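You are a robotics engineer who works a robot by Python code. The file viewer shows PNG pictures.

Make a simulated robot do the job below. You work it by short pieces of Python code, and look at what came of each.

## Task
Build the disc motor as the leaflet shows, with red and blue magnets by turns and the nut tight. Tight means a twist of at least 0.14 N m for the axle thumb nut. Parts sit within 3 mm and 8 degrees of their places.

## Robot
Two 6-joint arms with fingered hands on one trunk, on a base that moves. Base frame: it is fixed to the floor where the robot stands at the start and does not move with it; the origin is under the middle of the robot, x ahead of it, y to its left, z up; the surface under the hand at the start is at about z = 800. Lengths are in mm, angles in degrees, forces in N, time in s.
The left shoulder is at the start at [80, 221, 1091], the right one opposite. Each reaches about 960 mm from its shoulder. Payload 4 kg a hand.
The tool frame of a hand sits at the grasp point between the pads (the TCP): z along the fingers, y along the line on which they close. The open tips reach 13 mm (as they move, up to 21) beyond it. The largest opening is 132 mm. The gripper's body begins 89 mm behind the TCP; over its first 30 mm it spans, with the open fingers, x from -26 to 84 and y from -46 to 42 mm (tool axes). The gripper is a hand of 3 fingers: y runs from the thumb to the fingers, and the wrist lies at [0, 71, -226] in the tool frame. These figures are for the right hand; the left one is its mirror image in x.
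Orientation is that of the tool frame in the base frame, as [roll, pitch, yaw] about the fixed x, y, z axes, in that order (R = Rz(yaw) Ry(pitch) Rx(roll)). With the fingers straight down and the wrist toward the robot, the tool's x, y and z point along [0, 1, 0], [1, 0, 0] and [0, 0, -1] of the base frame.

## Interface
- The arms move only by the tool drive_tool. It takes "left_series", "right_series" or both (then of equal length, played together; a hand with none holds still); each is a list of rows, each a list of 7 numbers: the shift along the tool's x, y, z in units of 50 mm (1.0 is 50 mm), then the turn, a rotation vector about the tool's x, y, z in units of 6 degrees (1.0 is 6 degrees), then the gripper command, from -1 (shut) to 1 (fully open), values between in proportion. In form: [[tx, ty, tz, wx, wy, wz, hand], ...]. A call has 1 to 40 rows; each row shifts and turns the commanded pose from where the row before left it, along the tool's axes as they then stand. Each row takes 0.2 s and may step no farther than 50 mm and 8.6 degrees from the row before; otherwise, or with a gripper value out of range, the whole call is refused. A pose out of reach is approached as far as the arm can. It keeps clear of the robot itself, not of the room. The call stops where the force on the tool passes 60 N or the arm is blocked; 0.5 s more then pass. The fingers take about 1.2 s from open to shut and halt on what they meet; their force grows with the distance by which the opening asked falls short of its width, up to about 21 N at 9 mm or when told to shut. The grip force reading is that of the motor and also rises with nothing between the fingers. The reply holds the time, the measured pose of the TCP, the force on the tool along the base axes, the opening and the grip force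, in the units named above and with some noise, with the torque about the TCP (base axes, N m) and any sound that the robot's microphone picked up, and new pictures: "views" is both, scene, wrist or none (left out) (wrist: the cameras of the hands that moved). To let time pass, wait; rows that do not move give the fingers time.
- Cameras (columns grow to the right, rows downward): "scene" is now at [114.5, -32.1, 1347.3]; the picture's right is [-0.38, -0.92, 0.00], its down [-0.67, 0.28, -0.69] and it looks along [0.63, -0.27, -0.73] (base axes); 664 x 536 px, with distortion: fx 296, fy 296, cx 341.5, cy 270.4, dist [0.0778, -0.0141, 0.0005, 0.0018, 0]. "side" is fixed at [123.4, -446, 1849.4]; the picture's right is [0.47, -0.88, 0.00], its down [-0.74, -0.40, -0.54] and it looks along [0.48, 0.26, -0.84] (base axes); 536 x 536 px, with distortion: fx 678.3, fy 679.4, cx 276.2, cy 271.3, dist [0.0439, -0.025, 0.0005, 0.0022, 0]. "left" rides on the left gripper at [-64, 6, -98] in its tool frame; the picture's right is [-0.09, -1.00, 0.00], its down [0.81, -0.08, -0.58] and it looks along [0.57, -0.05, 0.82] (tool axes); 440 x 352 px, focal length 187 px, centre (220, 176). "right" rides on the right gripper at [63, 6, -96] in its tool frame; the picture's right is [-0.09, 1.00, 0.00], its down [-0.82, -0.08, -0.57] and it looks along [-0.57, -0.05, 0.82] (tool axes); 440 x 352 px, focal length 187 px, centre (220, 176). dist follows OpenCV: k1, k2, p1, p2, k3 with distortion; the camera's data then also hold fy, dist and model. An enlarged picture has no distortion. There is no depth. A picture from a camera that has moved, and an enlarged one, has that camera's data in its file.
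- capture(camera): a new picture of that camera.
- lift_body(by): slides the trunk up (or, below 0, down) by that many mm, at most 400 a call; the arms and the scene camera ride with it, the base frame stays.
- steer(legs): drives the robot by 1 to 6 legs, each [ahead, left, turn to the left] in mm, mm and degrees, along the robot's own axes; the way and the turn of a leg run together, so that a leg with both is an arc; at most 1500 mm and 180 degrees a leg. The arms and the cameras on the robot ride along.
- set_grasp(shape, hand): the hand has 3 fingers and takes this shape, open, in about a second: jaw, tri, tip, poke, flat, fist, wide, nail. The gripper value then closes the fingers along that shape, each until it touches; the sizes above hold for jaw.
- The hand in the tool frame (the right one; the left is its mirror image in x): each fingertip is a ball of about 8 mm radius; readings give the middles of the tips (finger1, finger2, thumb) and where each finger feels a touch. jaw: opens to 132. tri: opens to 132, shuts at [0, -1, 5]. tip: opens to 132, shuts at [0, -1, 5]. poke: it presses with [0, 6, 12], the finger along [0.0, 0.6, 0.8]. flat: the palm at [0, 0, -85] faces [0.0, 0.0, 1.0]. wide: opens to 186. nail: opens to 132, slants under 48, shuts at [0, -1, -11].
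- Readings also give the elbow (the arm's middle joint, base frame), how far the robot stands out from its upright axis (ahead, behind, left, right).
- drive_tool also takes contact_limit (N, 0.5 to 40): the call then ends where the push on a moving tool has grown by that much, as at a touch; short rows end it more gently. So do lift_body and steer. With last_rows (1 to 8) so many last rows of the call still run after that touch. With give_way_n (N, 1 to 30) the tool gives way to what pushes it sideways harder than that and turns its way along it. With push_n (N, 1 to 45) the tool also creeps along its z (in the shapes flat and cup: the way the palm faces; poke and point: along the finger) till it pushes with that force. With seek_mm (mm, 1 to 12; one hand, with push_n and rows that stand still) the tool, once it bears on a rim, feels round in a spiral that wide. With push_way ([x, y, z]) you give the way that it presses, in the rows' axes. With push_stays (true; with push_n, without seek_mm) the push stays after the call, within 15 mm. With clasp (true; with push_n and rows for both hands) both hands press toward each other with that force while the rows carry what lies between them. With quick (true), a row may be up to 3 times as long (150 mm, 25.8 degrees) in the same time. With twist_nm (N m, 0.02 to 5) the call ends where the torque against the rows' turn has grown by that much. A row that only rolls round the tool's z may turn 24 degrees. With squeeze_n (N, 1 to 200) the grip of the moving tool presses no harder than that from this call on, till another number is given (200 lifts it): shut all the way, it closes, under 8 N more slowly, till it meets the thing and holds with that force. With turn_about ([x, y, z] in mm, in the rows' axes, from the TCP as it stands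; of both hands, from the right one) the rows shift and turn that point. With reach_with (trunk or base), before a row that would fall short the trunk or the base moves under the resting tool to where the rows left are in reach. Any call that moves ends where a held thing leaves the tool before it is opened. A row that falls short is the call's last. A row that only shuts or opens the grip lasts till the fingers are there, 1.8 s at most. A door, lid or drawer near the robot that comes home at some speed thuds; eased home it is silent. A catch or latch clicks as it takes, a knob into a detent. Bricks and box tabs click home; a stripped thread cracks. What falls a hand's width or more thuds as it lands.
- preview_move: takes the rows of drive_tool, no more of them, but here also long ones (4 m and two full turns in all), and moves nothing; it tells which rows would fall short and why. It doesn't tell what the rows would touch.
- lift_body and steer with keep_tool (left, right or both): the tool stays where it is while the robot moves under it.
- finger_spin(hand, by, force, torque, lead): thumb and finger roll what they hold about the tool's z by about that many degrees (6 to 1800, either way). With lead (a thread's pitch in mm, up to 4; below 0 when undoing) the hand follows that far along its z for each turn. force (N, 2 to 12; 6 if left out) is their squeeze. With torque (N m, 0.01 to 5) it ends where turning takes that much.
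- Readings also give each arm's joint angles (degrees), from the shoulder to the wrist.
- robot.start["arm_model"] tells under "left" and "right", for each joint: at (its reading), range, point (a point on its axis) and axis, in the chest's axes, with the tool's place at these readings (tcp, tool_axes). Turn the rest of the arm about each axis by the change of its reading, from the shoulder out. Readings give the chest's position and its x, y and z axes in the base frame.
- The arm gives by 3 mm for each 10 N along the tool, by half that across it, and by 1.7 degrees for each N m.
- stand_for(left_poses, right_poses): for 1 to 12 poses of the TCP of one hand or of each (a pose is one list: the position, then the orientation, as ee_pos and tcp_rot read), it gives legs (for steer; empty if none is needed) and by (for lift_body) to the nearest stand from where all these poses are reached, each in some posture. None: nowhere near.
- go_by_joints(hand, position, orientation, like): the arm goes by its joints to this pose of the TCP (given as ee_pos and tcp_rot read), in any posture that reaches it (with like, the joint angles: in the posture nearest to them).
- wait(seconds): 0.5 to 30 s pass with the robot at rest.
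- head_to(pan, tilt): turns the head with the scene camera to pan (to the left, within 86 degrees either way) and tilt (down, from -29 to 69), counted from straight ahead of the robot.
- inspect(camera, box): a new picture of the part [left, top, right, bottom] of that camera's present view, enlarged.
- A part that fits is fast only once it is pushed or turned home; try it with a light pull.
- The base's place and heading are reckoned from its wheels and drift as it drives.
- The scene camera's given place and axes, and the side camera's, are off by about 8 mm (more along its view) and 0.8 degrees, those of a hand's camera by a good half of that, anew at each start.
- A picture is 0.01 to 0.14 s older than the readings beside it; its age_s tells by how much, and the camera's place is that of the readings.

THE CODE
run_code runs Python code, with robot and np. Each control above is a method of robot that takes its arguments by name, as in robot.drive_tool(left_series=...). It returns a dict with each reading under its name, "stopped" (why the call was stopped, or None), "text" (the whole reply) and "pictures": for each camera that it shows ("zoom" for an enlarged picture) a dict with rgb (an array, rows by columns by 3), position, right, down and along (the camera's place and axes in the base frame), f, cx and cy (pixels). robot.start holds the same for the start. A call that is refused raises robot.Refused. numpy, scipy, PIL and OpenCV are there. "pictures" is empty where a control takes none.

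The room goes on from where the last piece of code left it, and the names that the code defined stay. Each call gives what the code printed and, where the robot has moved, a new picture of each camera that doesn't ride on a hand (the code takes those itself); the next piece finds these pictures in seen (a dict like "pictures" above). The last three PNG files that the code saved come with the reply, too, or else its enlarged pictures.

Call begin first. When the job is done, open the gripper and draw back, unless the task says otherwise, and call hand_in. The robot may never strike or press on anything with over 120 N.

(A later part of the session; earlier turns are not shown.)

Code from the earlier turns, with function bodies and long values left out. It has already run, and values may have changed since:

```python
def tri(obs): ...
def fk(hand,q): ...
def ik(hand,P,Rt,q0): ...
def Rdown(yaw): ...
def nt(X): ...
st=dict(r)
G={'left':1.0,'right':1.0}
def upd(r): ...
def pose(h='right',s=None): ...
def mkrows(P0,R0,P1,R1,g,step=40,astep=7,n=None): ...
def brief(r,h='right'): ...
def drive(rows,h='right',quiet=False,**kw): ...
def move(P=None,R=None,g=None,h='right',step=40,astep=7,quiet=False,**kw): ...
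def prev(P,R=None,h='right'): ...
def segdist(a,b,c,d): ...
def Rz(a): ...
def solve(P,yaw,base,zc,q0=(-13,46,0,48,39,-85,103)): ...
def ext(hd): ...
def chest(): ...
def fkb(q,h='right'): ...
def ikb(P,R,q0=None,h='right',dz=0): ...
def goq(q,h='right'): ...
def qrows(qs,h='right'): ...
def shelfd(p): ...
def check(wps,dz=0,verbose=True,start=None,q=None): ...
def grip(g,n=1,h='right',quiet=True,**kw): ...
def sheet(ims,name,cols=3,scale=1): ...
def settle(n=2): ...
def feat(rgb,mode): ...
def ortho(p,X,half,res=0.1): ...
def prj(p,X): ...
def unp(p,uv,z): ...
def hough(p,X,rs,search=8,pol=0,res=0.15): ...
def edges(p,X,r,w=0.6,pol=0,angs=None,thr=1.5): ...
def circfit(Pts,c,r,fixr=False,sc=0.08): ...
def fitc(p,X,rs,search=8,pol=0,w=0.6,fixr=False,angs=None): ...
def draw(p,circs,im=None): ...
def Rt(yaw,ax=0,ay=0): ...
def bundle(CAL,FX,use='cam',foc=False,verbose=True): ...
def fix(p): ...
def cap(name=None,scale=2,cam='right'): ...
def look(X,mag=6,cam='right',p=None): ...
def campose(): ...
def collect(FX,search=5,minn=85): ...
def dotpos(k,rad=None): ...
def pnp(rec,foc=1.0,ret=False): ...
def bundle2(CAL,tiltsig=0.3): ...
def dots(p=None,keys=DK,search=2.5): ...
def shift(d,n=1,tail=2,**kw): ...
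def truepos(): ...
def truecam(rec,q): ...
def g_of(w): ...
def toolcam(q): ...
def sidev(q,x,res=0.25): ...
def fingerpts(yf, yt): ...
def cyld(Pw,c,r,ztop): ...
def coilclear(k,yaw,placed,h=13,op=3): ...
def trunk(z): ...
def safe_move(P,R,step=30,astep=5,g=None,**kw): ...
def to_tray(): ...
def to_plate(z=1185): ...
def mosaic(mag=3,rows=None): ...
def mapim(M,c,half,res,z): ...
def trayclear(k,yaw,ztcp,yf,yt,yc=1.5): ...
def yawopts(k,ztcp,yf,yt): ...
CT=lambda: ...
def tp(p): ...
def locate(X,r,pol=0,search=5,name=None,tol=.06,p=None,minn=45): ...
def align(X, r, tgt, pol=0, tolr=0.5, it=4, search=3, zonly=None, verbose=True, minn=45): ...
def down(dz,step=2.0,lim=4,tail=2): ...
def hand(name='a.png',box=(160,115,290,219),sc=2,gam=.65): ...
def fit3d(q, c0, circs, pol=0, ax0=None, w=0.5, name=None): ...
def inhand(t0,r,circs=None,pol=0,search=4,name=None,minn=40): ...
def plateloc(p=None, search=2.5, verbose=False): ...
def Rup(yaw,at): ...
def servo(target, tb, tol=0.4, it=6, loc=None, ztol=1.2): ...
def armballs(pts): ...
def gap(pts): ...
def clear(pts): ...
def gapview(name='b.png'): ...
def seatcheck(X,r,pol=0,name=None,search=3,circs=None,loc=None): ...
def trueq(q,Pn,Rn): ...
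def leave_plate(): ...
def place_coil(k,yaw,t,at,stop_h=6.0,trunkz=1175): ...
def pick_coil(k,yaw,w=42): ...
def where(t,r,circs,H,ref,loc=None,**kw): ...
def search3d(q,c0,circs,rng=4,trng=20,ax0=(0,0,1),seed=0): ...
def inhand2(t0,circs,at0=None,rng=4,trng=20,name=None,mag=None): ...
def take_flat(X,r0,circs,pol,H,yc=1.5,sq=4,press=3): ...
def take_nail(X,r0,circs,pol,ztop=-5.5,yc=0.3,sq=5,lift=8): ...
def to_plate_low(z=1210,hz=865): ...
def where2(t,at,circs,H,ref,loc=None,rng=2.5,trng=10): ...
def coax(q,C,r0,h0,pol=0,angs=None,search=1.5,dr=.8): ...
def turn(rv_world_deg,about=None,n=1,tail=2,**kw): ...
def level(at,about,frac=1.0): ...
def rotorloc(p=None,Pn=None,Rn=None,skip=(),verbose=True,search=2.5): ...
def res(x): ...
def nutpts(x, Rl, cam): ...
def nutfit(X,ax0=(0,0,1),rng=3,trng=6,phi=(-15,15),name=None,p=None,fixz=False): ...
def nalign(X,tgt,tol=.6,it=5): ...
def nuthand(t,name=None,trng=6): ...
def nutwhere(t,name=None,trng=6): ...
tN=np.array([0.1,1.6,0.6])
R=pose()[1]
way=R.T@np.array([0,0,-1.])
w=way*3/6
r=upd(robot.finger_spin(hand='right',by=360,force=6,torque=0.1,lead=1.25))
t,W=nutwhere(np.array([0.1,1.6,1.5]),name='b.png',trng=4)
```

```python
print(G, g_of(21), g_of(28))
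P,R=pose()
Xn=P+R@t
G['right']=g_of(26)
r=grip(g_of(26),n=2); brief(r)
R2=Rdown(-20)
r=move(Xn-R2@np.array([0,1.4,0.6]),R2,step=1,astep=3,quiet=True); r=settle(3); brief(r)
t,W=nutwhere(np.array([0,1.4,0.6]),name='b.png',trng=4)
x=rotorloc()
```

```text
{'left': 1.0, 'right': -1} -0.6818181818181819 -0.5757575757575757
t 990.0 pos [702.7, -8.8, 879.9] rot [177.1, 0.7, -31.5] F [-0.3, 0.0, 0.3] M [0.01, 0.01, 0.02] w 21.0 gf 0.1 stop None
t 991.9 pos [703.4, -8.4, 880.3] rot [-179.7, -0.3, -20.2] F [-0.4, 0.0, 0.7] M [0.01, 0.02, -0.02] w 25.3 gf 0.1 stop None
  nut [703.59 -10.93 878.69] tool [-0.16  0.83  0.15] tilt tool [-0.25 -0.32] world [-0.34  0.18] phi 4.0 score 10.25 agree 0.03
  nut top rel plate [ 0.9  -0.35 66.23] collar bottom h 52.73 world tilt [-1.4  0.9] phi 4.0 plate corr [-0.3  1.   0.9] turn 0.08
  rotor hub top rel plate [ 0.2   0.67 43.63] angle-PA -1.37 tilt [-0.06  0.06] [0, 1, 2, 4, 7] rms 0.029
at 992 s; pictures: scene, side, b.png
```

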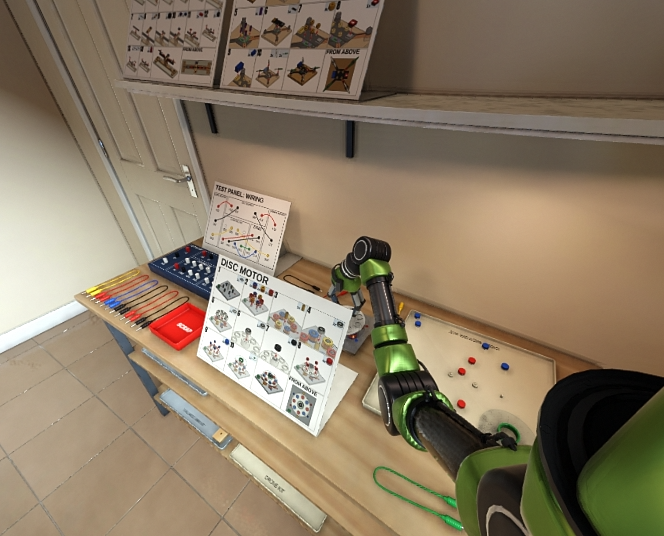

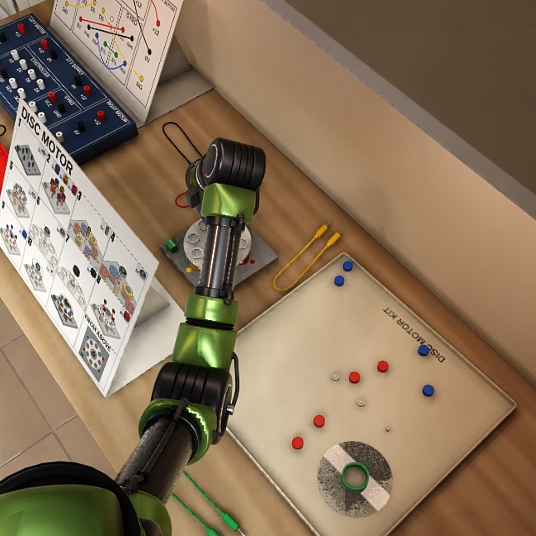

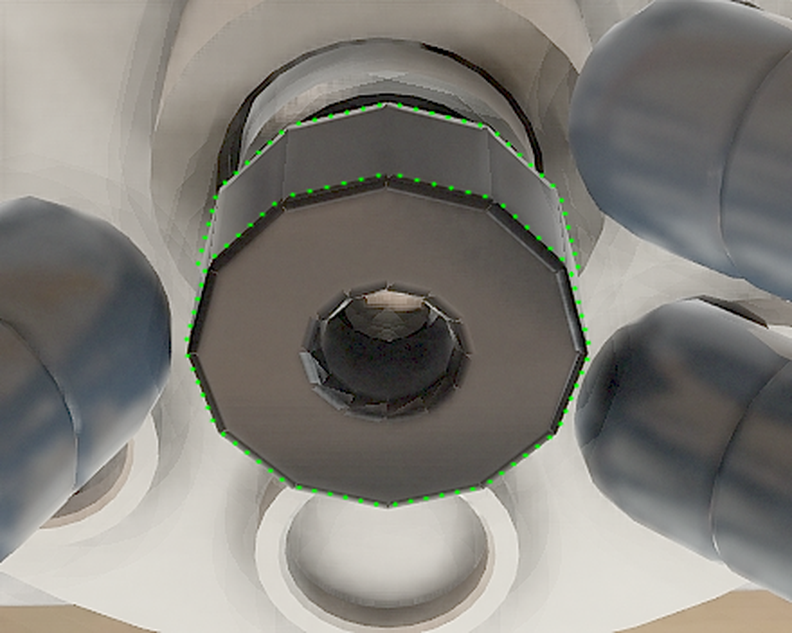

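```python
def spin(by,force=6,torque=0.1,lead=1.25):
    kw=dict(hand='right',by=by,force=force,torque=torque)
    if lead: kw['lead']=lead
    r=upd(robot.finger_spin(**kw))
    for l in r['text'].split('\n'):
        if l.startswith('left_') or l.split(':')[0] in ('right_elbow','trunk travel left (down, up)','robot x, y, heading','stands out','chest position','chest axes','head pan, tilt','right_shape'): continue
        print('  ',l)
    print('stopped',r['stopped'])
    G['right']=g_of(r['right_grip_width'])
    return r
r=spin(720)
t,W=nutwhere(np.array([0,1.0,1.0]),name='b.png',trng=4)
```

```text
clock: 1054.9
   right_ee_pos: [702.8, -9.7, 878.4]
   right_tcp_rot: [179.9, 0.0, -29.8]
   right_ft_force: [-0.2, 0.4, -0.2]
   right_mean force: [0.32, 0.19, 0.24]
   right_moment: [-0.05, -0.02, -0.03]
   right_grip_width: 23.7
   right_finger_force: 0.0
   right_fingertips: [[12.0, 19.1, 4.3], [-12.4, 20.4, 4.8], [-0.4, -21.8, 4.0]]
   right_joint angles: [20.5, 39.0, 0.0, 82.0, 25.4, -88.9, 145.3]
   fingers rolled: 290.0
   strokes: 9
stopped None
  nut [704.33  -9.73 879.15] tool [ 0.72 -0.39  0.34] tilt tool [-0.2   0.17] world [-0.19 -0.16] phi -9.0 score 10.07 agree 0.06
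  nut top rel plate [ 0.83 -0.59 65.53] collar bottom h 52.03 world tilt [-1.1  0.7] phi -9.0 plate corr [-1.1 -0.4 -0.2] turn 0.01
at 1055 s; pictures: scene, side, b.png
```

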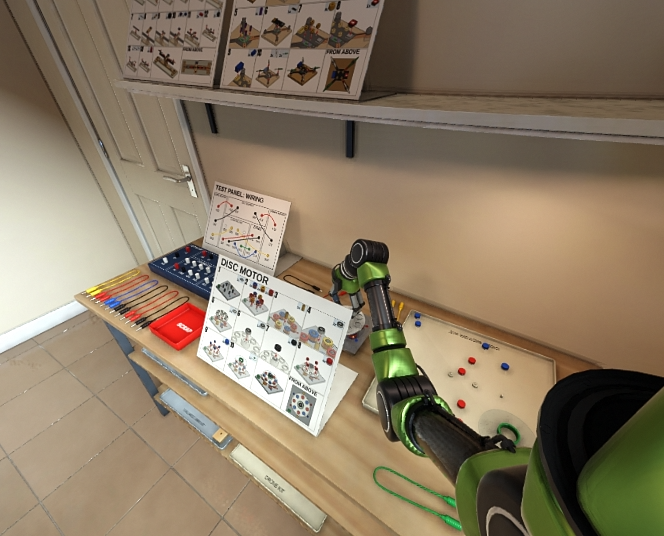

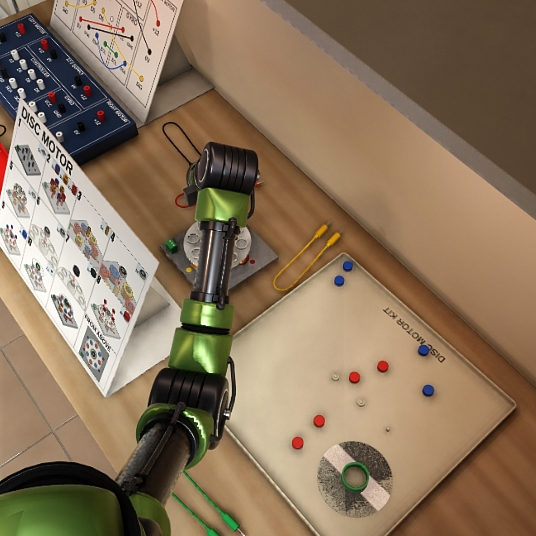

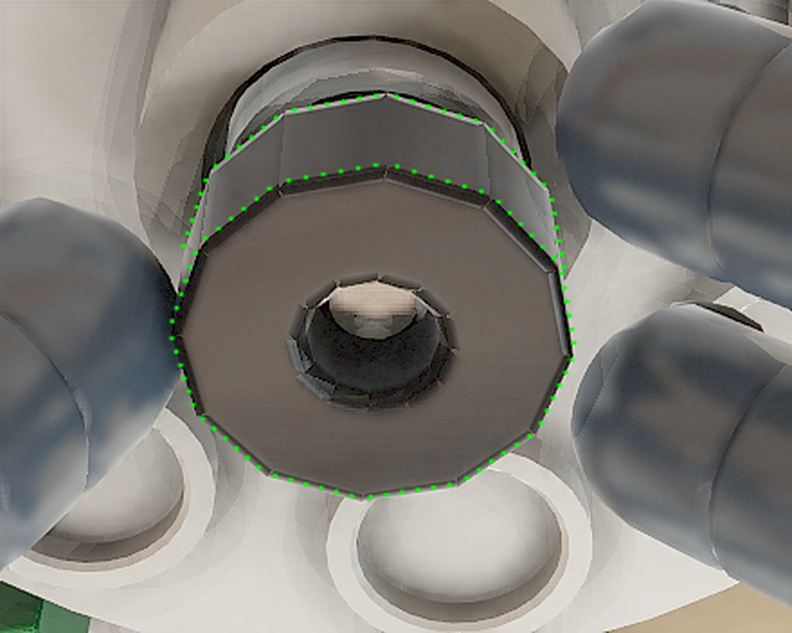

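```python
import time
def recentre(t,yaw=-20,tz=0.6):
    P,R=pose(); Xn=P+R@t
    grip(g_of(27),n=2)
    R2=Rdown(yaw)
    move(Xn-R2@np.array([0,0.6,tz]),R2,step=1,astep=4,quiet=True); settle(3)
t0=time.time()
for i in range(3):
    recentre(t)
    r=spin(720,lead=1.0)
    t,W=nutwhere(np.array([0.3,0.3,1.0]),name='b.png',trng=3)
    print('real',time.time()-t0)
    if r['stopped'] or r['fingers rolled']<250: break
```

```text
clock: 1117.1
   right_ee_pos: [700.4, -8.5, 879.0]
   right_tcp_rot: [-179.9, 0.6, -29.6]
   right_ft_force: [-0.3, 0.4, -0.9]
   right_mean force: [0.68, -0.38, -0.33]
   right_moment: [0.04, 0.04, -0.01]
   right_grip_width: 20.0
   right_finger_force: 0.1
   right_fingertips: [[11.9, 16.7, 6.7], [-12.0, 17.5, 5.0], [0.3, -21.0, 3.7]]
   right_joint angles: [20.6, 39.1, 0.0, 81.7, 25.7, -88.9, 145.4]
   fingers rolled: 290.0
   strokes: 9
stopped None
  nut [703.92 -10.16 878.39] tool [1.69 0.44 0.62] tilt tool [-0.72  0.02] world [-0.27  0.14] phi 11.4 score 8.99 agree 0.1
  nut top rel plate [ 0.86 -0.48 64.88] collar bottom h 51.38 world tilt [-1.2  1. ] phi 11.4 plate corr [-0.7  0.1 -0.1] turn -0.12
real 83.52252912521362
   clock: 1184.2
   right_ee_pos: [702.1, -8.5, 876.6]
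   right_tcp_rot: [-179.9, 0.6, -30.2]
   right_ft_force: [-0.1, 0.3, 0.0]
   right_mean force: [0.32, 0.28, -0.29]
   right_moment: [-0.01, 0.01, 0.02]
   right_grip_width: 24.5
   right_finger_force: 0.1
   right_fingertips: [[12.0, 20.9, 5.8], [-11.6, 20.7, 4.8], [0.2, -22.0, 3.7]]
   right_joint angles: [20.5, 38.9, 0.0, 81.8, 25.4, -88.6, 145.8]
   fingers rolled: 290.0
   strokes: 9
stopped None
  nut [703.25 -10.26 875.1 ] tool [1.29 0.18 0.83] tilt tool [ 0.45 -0.07] world [ 0.73 -0.49] phi -1.8 score 9.83 agree 0.04
  nut top rel plate [-0.03 -0.07 62.76] collar bottom h 49.26 world tilt [-0.2  0.4] phi -1.8 plate corr [-0.9  0.6  1. ] turn -0.06
real 172.04206705093384
   clock: 1251.4
   right_ee_pos: [702.3, -9.5, 874.5]
   right_tcp_rot: [179.6, 0.5, -29.5]
   right_ft_force: [-0.5, -0.3, -0.6]
   right_mean force: [-0.17, 0.09, -0.13]
   right_moment: [0.02, 0.02, -0.02]
   right_grip_width: 25.3
   right_finger_force: 0.2
   right_fingertips: [[12.1, 20.4, 5.2], [-12.1, 22.1, 4.9], [0.2, -21.2, 5.2]]
   right_joint angles: [20.5, 39.2, 0.0, 81.1, 25.6, -88.9, 145.0]
   fingers rolled: 290.0
   strokes: 9
stopped None
  nut [703.28  -8.49 875.57] tool [0.31 0.15 0.32] tilt tool [0.41 0.44] world [ 0.82 -0.6 ] phi -2.9 score 10.27 agree 0.03
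  nut top rel plate [ 0.16 -0.07 61.93] collar bottom h 48.43 world tilt [-0.1  0.2] phi -2.9 plate corr [-0.8 -1.1 -0.3] turn -0.07
real 262.7398066520691
at 1251 s; pictures: scene, side, b.png
```

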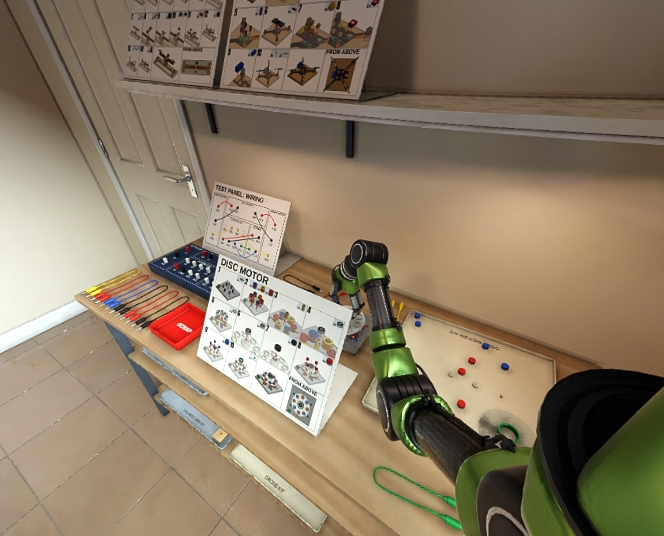

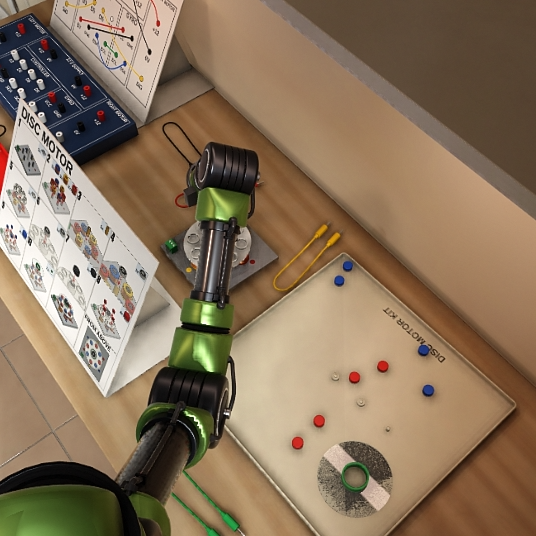

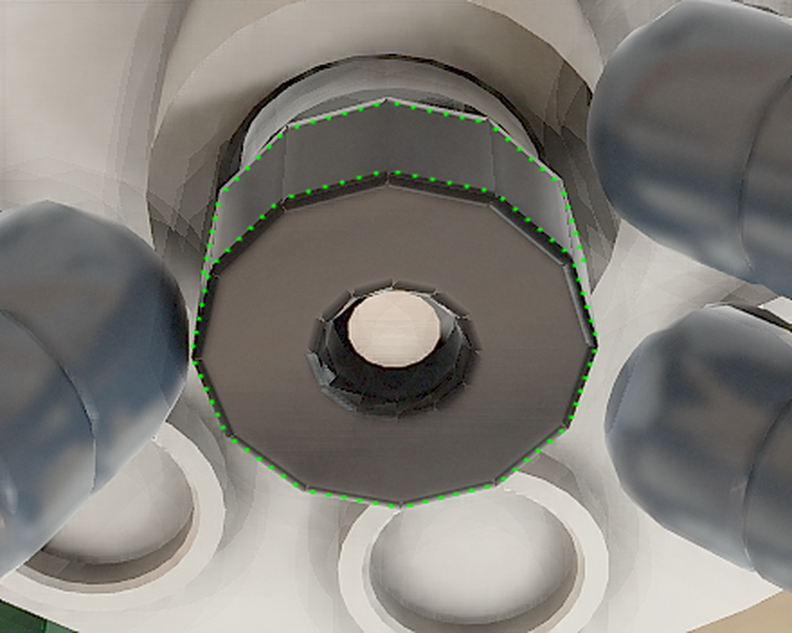

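```python
for i in range(3):
    recentre(t,tz=0.8)
    r=spin(720,lead=1.0)
    t,W=nutwhere(np.array([0.3,0.3,0.8]),name='b.png',trng=3)
    x=rotorloc()
    if r['stopped'] or r['fingers rolled']<250: break
```

```text
clock: 1303.9
   right_ee_pos: [703.1, -8.2, 875.8]
   right_tcp_rot: [179.5, 0.8, -35.7]
   right_ft_force: [1.2, 0.4, 0.2]
   right_mean force: [1.1, 0.13, -0.05]
   right_moment: [-0.01, -0.03, -0.03]
   right_grip_width: 22.2
   right_finger_force: 0.1
   right_fingertips: [[12.4, 16.3, 4.9], [-11.6, 20.9, 5.0], [-0.5, -20.6, 4.4]]
   right_joint angles: [20.0, 38.6, 0.0, 82.1, 22.0, -87.0, 150.7]
   fingers rolled: 137.0
   strokes: 7
   stopped: the twist at the wrist rose to the torque asked for
stopped the twist at the wrist rose to the torque asked for
  nut [703.1  -10.06 874.69] tool [-0.25  0.62  0.85] tilt tool [0.22 1.87] world [-0.13 -1.68] phi -3.3 score 9.26 agree 0.03
  nut top rel plate [ 0.06 -0.07 61.26] collar bottom h 47.76 world tilt [-1.  -0.8] phi -3.3 plate corr [-0.7  0.4 -0.1] turn -0.05
  rotor hub top rel plate [ 0.24  0.59 43.87] angle-PA -1.47 tilt [ 0.06 -0.07] [0, 1, 3, 6, 7] rms 0.032
at 1304 s; pictures: scene, side, b.png
```

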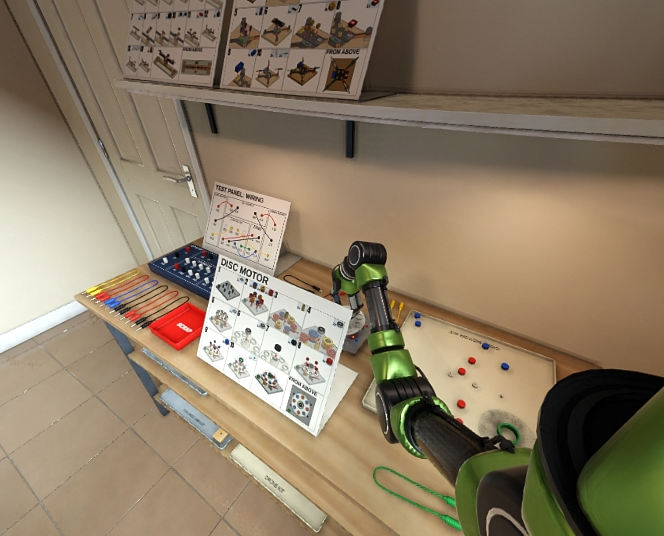

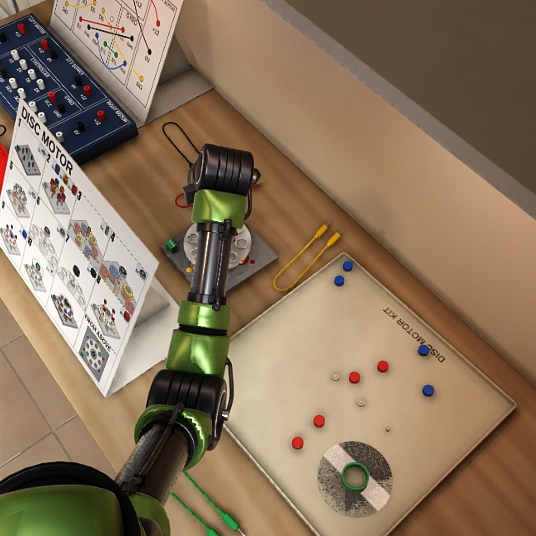

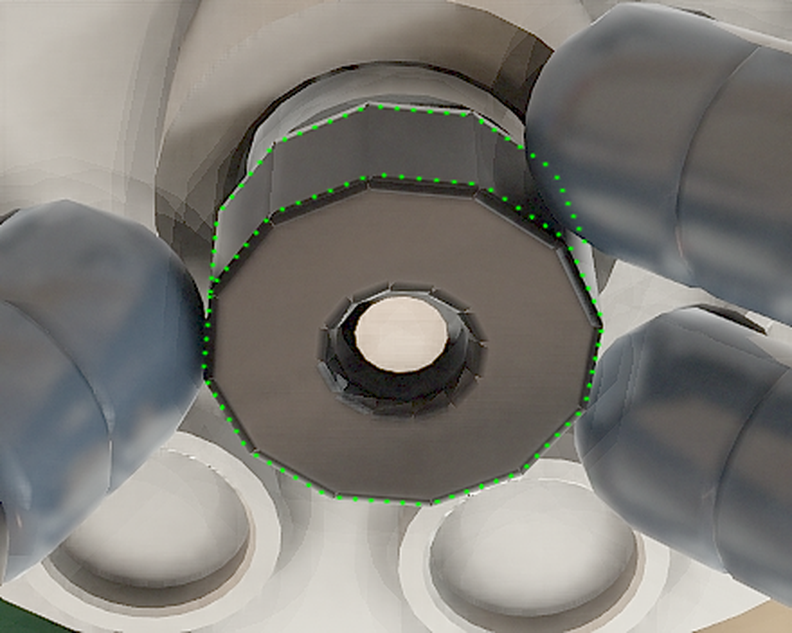

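```python
def avgFM(n=10):
    F=[];M=[]
    for i in range(n):
        r=settle(1); F.append(r['right_ft_force']); M.append(r['right_moment'])
        assert not r['stopped'],r['stopped']
    return np.mean(F,0),np.mean(M,0),np.std(M,0)/np.sqrt(n)
recentre(t,yaw=-5,tz=0.8)
t,W=nutwhere(np.array([0,0.6,0.8]),name='b.png',trng=3)
F0,M0,s0=avgFM(16); print('zero',F0,M0.round(3),s0.round(3))
r=grip(-1,n=1,squeeze_n=12); r=settle(4); brief(r)
F,M,s=avgFM(10); print('gripped',F-F0,(M-M0).round(3))
t,W=nutwhere(t,name='c.png',trng=3)
```

```text
nut [702.56 -10.07 875.61] tool [0.19 0.83 0.02] tilt tool [ 0.74 -0.26] world [0.8  0.02] phi -2.4 score 9.9 agree 0.16
  nut top rel plate [ 0.34 -0.05 61.56] collar bottom h 48.06 world tilt [-0.4  0.5] phi -2.4 plate corr [ 0.1  0.5 -0.7] turn 0.09
zero [-0.01 -0.03  0.17] [-0.    0.01 -0.01] [0.01 0.   0.01]
t 1314.5 pos [702.9, -8.0, 875.2] rot [-179.7, 0.0, -5.2] F [0.5, 2.8, 0.4] M [0.03, 0.0, 0.0] w 17.3 gf 11.9 stop None
   > right_touch: [[7.0, 11.8, 4.8], [-8.4, 11.5, 4.6], [-1.3, -11.3, 3.4]]
gripped [ 1.15  2.4  -0.25] [-0.   -0.02 -0.01]
  nut [701.9   -9.31 873.92] tool [-0.66  1.3   0.7 ] tilt tool [1.69 1.42] world [ 1.47 -1.87] phi -3.5 score 7.95 agree 0.19
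  nut top rel plate [-0.41  0.05 60.24] collar bottom h 46.74 world tilt [ 0.3 -1.4] phi -3.5 plate corr [ 0.1 -0.2 -0.3] turn 0.14
at 1318 s; pictures: scene, side, b.png, c.png
```

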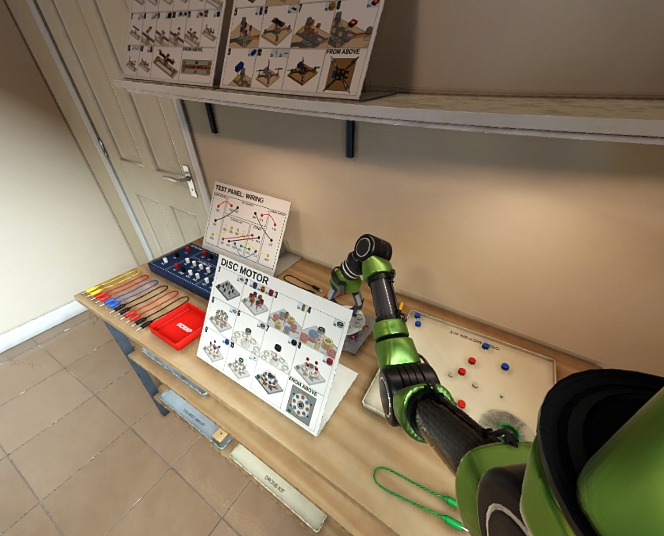

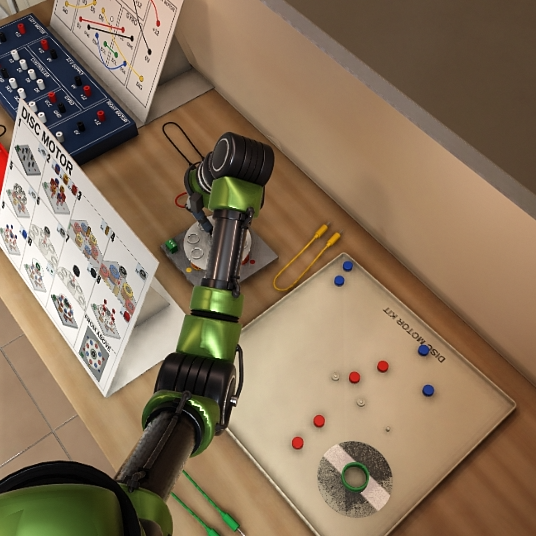

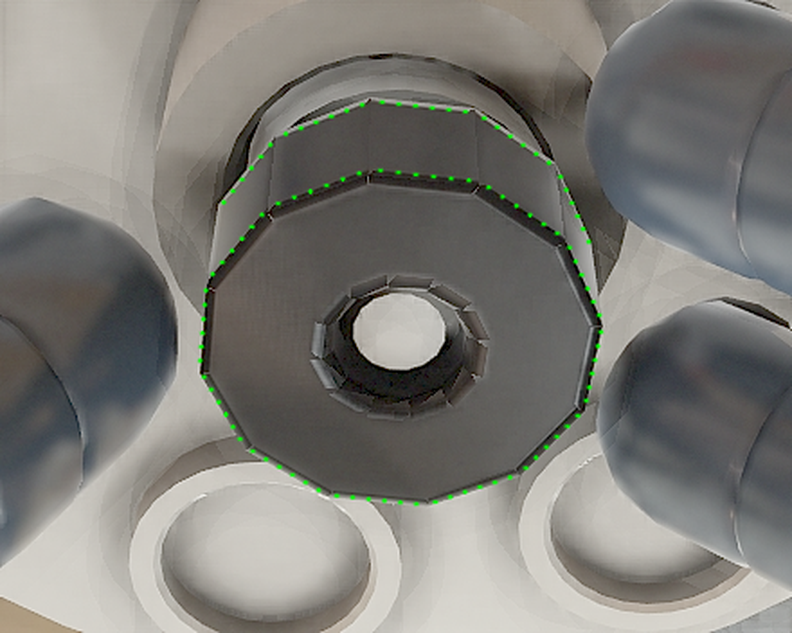

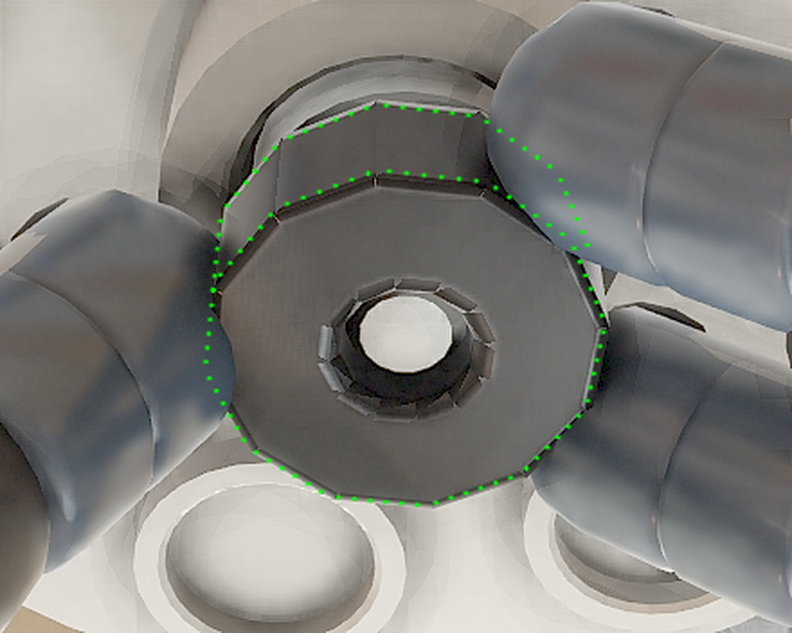

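```python
r=grip(-1,n=2,squeeze_n=18); 
r=shift([0.15,0.35,-0.8],n=1); 
F,M,s=avgFM(8); print('gripped',F-F0,(M-M0).round(3),st['right_finger_force'],st['right_grip_width'])
for i in range(14):
    r=drive([[0,0,0,0,0,1/6,-1]]*2+[[0,0,0,0,0,0,-1]],quiet=True)
    F,M,s=avgFM(6); print(i,'yaw',st['right_tcp_rot'][2],'F',(F-F0).round(1),'M',(M-M0).round(3),'w',st['right_grip_width'],r['stopped'],[l for l in r['text'].split('\n') if 'sound' in l or 'hear' in l])
    if abs(M[2]-M0[2])>0.19: break
t,W=nutwhere(np.array([0,1,0.3]),name='c.png',trng=2)
print(st['right_touch'] if 'right_touch' in st else '')
```

```text
gripped [1.11 1.91 0.18] [ 0.01 -0.   -0.04] 17.3 17.4
0 yaw -6.9 F [ 1.2  1.6 -0.3] M [ 0.   -0.    0.02] w 17.3 None []
1 yaw -9.2 F [ 1.   1.1 -0.1] M [ 0.   -0.01  0.08] w 17.1 None []
2 yaw -10.8 F [ 1.5  0.8 -0.1] M [ 0.01 -0.01  0.13] w 17.0 None []
3 yaw -12.8 F [ 1.3  0.7 -0.5] M [ 0.01 -0.02  0.17] w 17.4 None []
4 yaw -15.0 F [ 1.6  1.1 -0.2] M [ 0.02 -0.02  0.2 ] w 17.5 None []
  nut [701.13  -8.96 873.75] tool [-0.6   0.95 -0.42] tilt tool [ 0.39 -1.56] world [0.57 1.42] phi -3.2 score 7.44 agree 1.51
  nut top rel plate [ 0.03  0.32 61.04] collar bottom h 47.54 world tilt [-0.5  2. ] phi -3.2 plate corr [ 1.3 -0.3  0.7] turn 0.06
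[[7.4, 11.8, 5.3], [-9.0, 11.4, 4.5], [0.5, -10.9, 4.3]]
at 1334 s; pictures: scene, side, c.png
```

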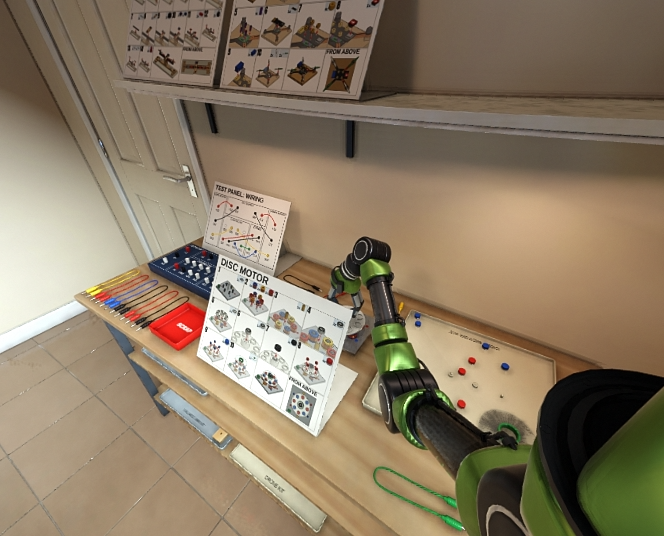

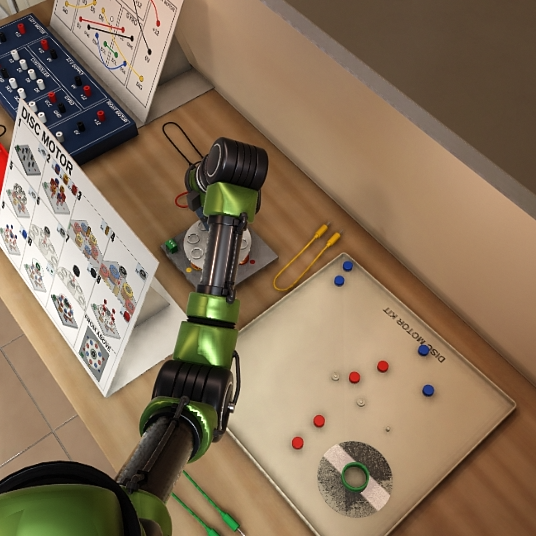

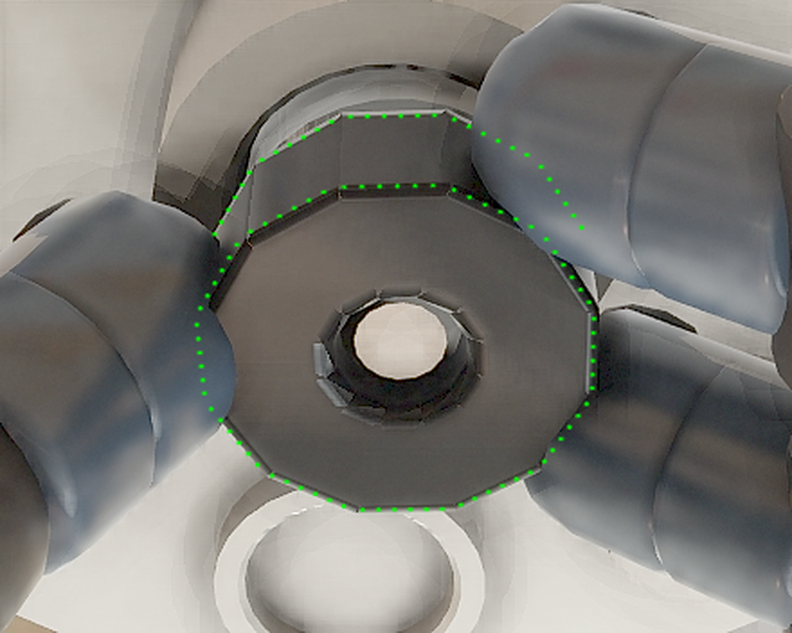

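```python
for i in range(4):
    r=drive([[0,0,0,0,0,1/6,-1]]*1+[[0,0,0,0,0,0,-1]],quiet=True)
    F,M,s=avgFM(10); print(i,'yaw',st['right_tcp_rot'][2],'F',(F-F0).round(1),'M',np.array2string(M-M0,precision=3),'w',st['right_grip_width'],r['stopped'],[l for l in r['text'].split('\n') if 'sound' in l or 'hear' in l])
    if abs(M[2]-M0[2])>0.235: break
t,W=nutwhere(np.array([0,1,0.0]),name='c.png',trng=2)
r=grip(g_of(34),n=4); r=settle(3); brief(r)
F,M,s=avgFM(10); print('open',F-F0,np.array2string(M-M0,precision=3))
t,W=nutwhere(np.array([0,1,0.0]),name='b.png',trng=2)
x=rotorloc()
```

```text
0 yaw -15.5 F [ 2.1 -1.1 -0.3] M [ 0.002 -0.022  0.196] w 17.5 None []
1 yaw -16.8 F [ 1.6  0.5 -0. ] M [-0.    -0.02   0.195] w 17.5 None []
2 yaw -17.7 F [ 1.3  1.5 -0.3] M [ 0.015 -0.012  0.199] w 17.5 None []
3 yaw -19.0 F [ 1.4  1.  -0.2] M [ 0.017 -0.024  0.197] w 17.5 None []
  nut [702.46 -10.04 873.84] tool [-0.73  1.2  -0.39] tilt tool [0.95 0.48] world [ 0.67 -0.45] phi -6.2 score 7.36 agree 0.13
  nut top rel plate [ 0.07  0.16 61.04] collar bottom h 47.54 world tilt [-0.4  0.2] phi -6.2 plate corr [-0.   0.6  0.6] turn 0.05
t 1350.4 pos [702.8, -7.9, 875.2] rot [179.7, -0.1, -19.2] F [0.4, 0.3, 0.0] M [0.0, 0.02, 0.02] w 33.5 gf 0.1 stop None
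open [ 0.2   0.33 -0.11] [ 0.007 -0.016  0.018]
  nut [701.95 -10.47 874.85] tool [-0.42  0.97 -0.21] tilt tool [1.09 0.94] world [ 0.73 -0.94] phi -5.9 score 10.05 agree 1.21
  nut top rel plate [ 0.17  0.03 61.21] collar bottom h 47.71 world tilt [-0.3 -0.3] phi -5.9 plate corr [ 0.6  0.9 -0.3] turn 0.06
  rotor hub top rel plate [ 0.25  0.62 43.72] angle-PA -1.38 tilt [-0.04  0.06] [0, 1, 2, 4, 7] rms 0.03
at 1353 s; pictures: scene, side, c.png, b.png
```

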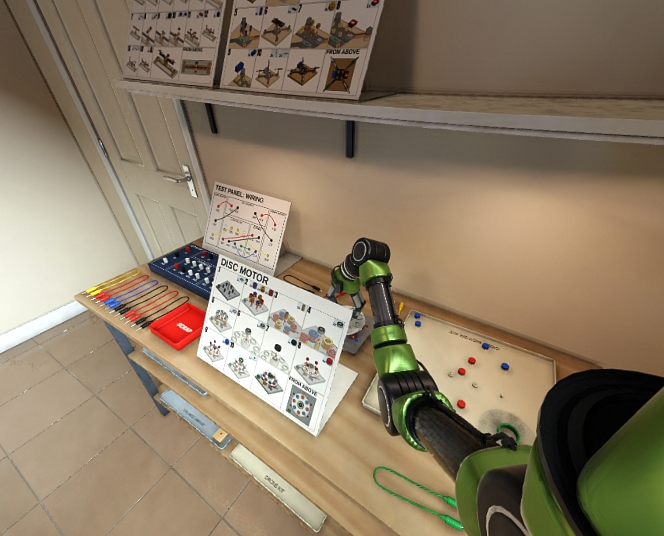

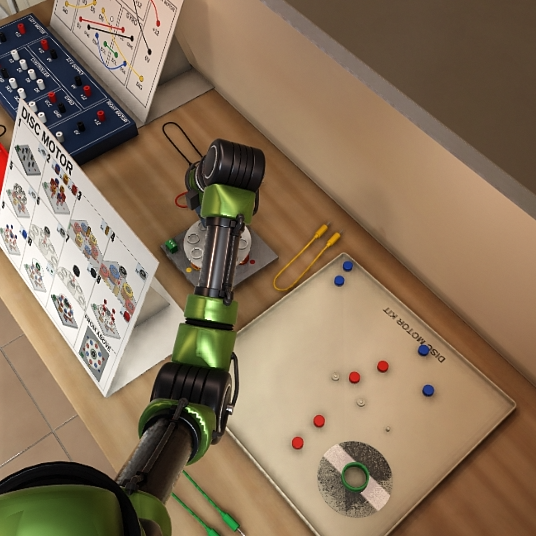

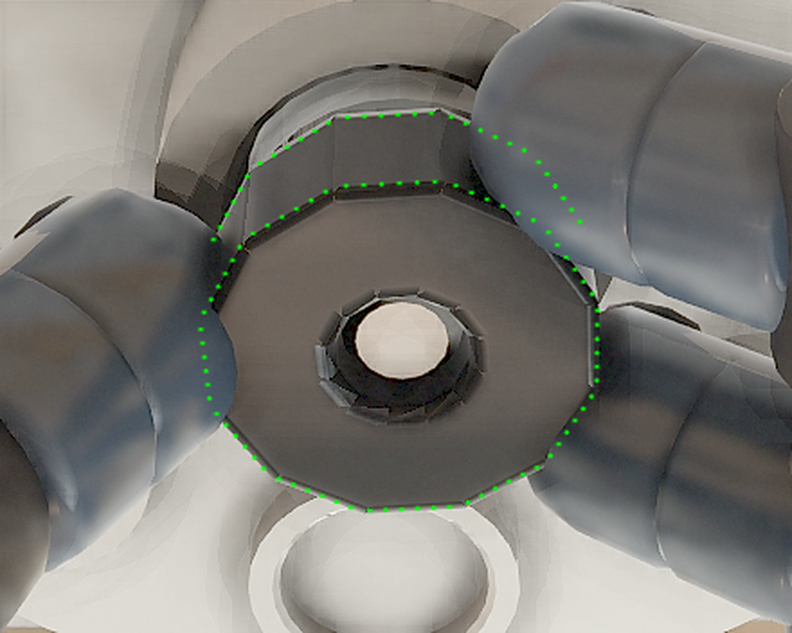

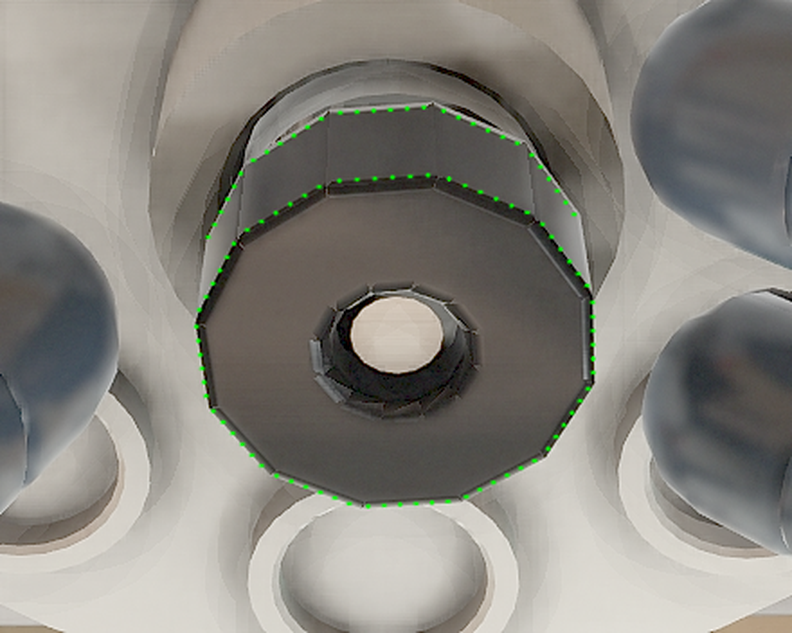

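```python
recentre(t,yaw=-5,tz=0.3)
F0,M0,s0=avgFM(24); print('zero',F0,np.array2string(M0,precision=3))
r=grip(-1,n=1,squeeze_n=19); r=settle(4)
F,M,s=avgFM(8); print('gripped',F-F0,np.array2string(M-M0,precision=3),st['right_finger_force'])
for i in range(12):
    r=drive([[0,0,0,0,0,1/6,-1]]*2+[[0,0,0,0,0,0,-1]],quiet=True)
    F,M,s=avgFM(10); print(i,'yaw',st['right_tcp_rot'][2],'F',(F-F0).round(1),'M',np.array2string(M-M0,precision=3),'w',st['right_grip_width'],r['stopped'],[l for l in r['text'].split('\n') if 'sound' in l or 'hear' in l])
    if abs(M[2]-M0[2])>0.215: break
r=grip(g_of(34),n=4); r=settle(3); brief(r)
F,M,s=avgFM(16); print('open',F-F0,np.array2string(M-M0,precision=3))
t,W=nutwhere(np.array([0,1,0.0]),name='b.png',trng=2)
x=rotorloc()
```

```text
zero [-0.02 -0.04 -0.11] [ 0.002 -0.002 -0.002]
gripped [-0.09  2.17  0.21] [-0.017  0.015  0.007] 19.1
0 yaw -7.1 F [1.2 1.3 0.1] M [-0.014 -0.002  0.029] w 19.7 None []
1 yaw -8.9 F [ 3.5 -0.9  0.3] M [-0.043 -0.009  0.074] w 19.5 None []
2 yaw -10.6 F [ 4.8 -0.6 -0. ] M [-0.036 -0.017  0.119] w 19.1 None []
3 yaw -12.7 F [ 4.4 -0.2  0.3] M [-0.017 -0.028  0.154] w 19.1 None []
4 yaw -14.8 F [ 3.2 -1.   0.1] M [-0.031 -0.024  0.176] w 19.1 None []
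5 yaw -16.7 F [ 2.9 -1.6  0.3] M [-0.04  -0.012  0.198] w 19.1 None []
6 yaw -18.7 F [ 4.2 -1.9  0.4] M [-0.067 -0.014  0.194] w 19.0 None []
7 yaw -20.8 F [ 2.  -2.5  0. ] M [-0.038 -0.002  0.202] w 19.3 None []
8 yaw -22.8 F [ 4.7 -1.1  0.2] M [-0.029 -0.022  0.22 ] w 19.3 None []
t 1405.3 pos [702.4, -7.3, 875.4] rot [180.0, -0.1, -22.8] F [0.4, 0.0, 0.6] M [0.01, 0.0, 0.01] w 33.4 gf 0.0 stop None
open [ 0.03 -0.14  0.18] [0.008 0.003 0.011]
  nut [702.88  -9.32 875.74] tool [ 0.89  1.56 -0.13] tilt tool [ 0.3  -0.05] world [ 0.23 -0.11] phi -6.3 score 10.1 agree 0.14
  nut top rel plate [ 0.2  -0.09 61.39] collar bottom h 47.89 world tilt [-0.8  0.7] phi -6.3 plate corr [-0.3 -0.3 -1. ] turn 0.13
  rotor hub top rel plate [ 0.21  0.61 43.71] angle-PA -1.38 tilt [-0.02  0.01] [0, 1, 2, 4, 7] rms 0.031
at 1410 s; pictures: scene, side, b.png
```

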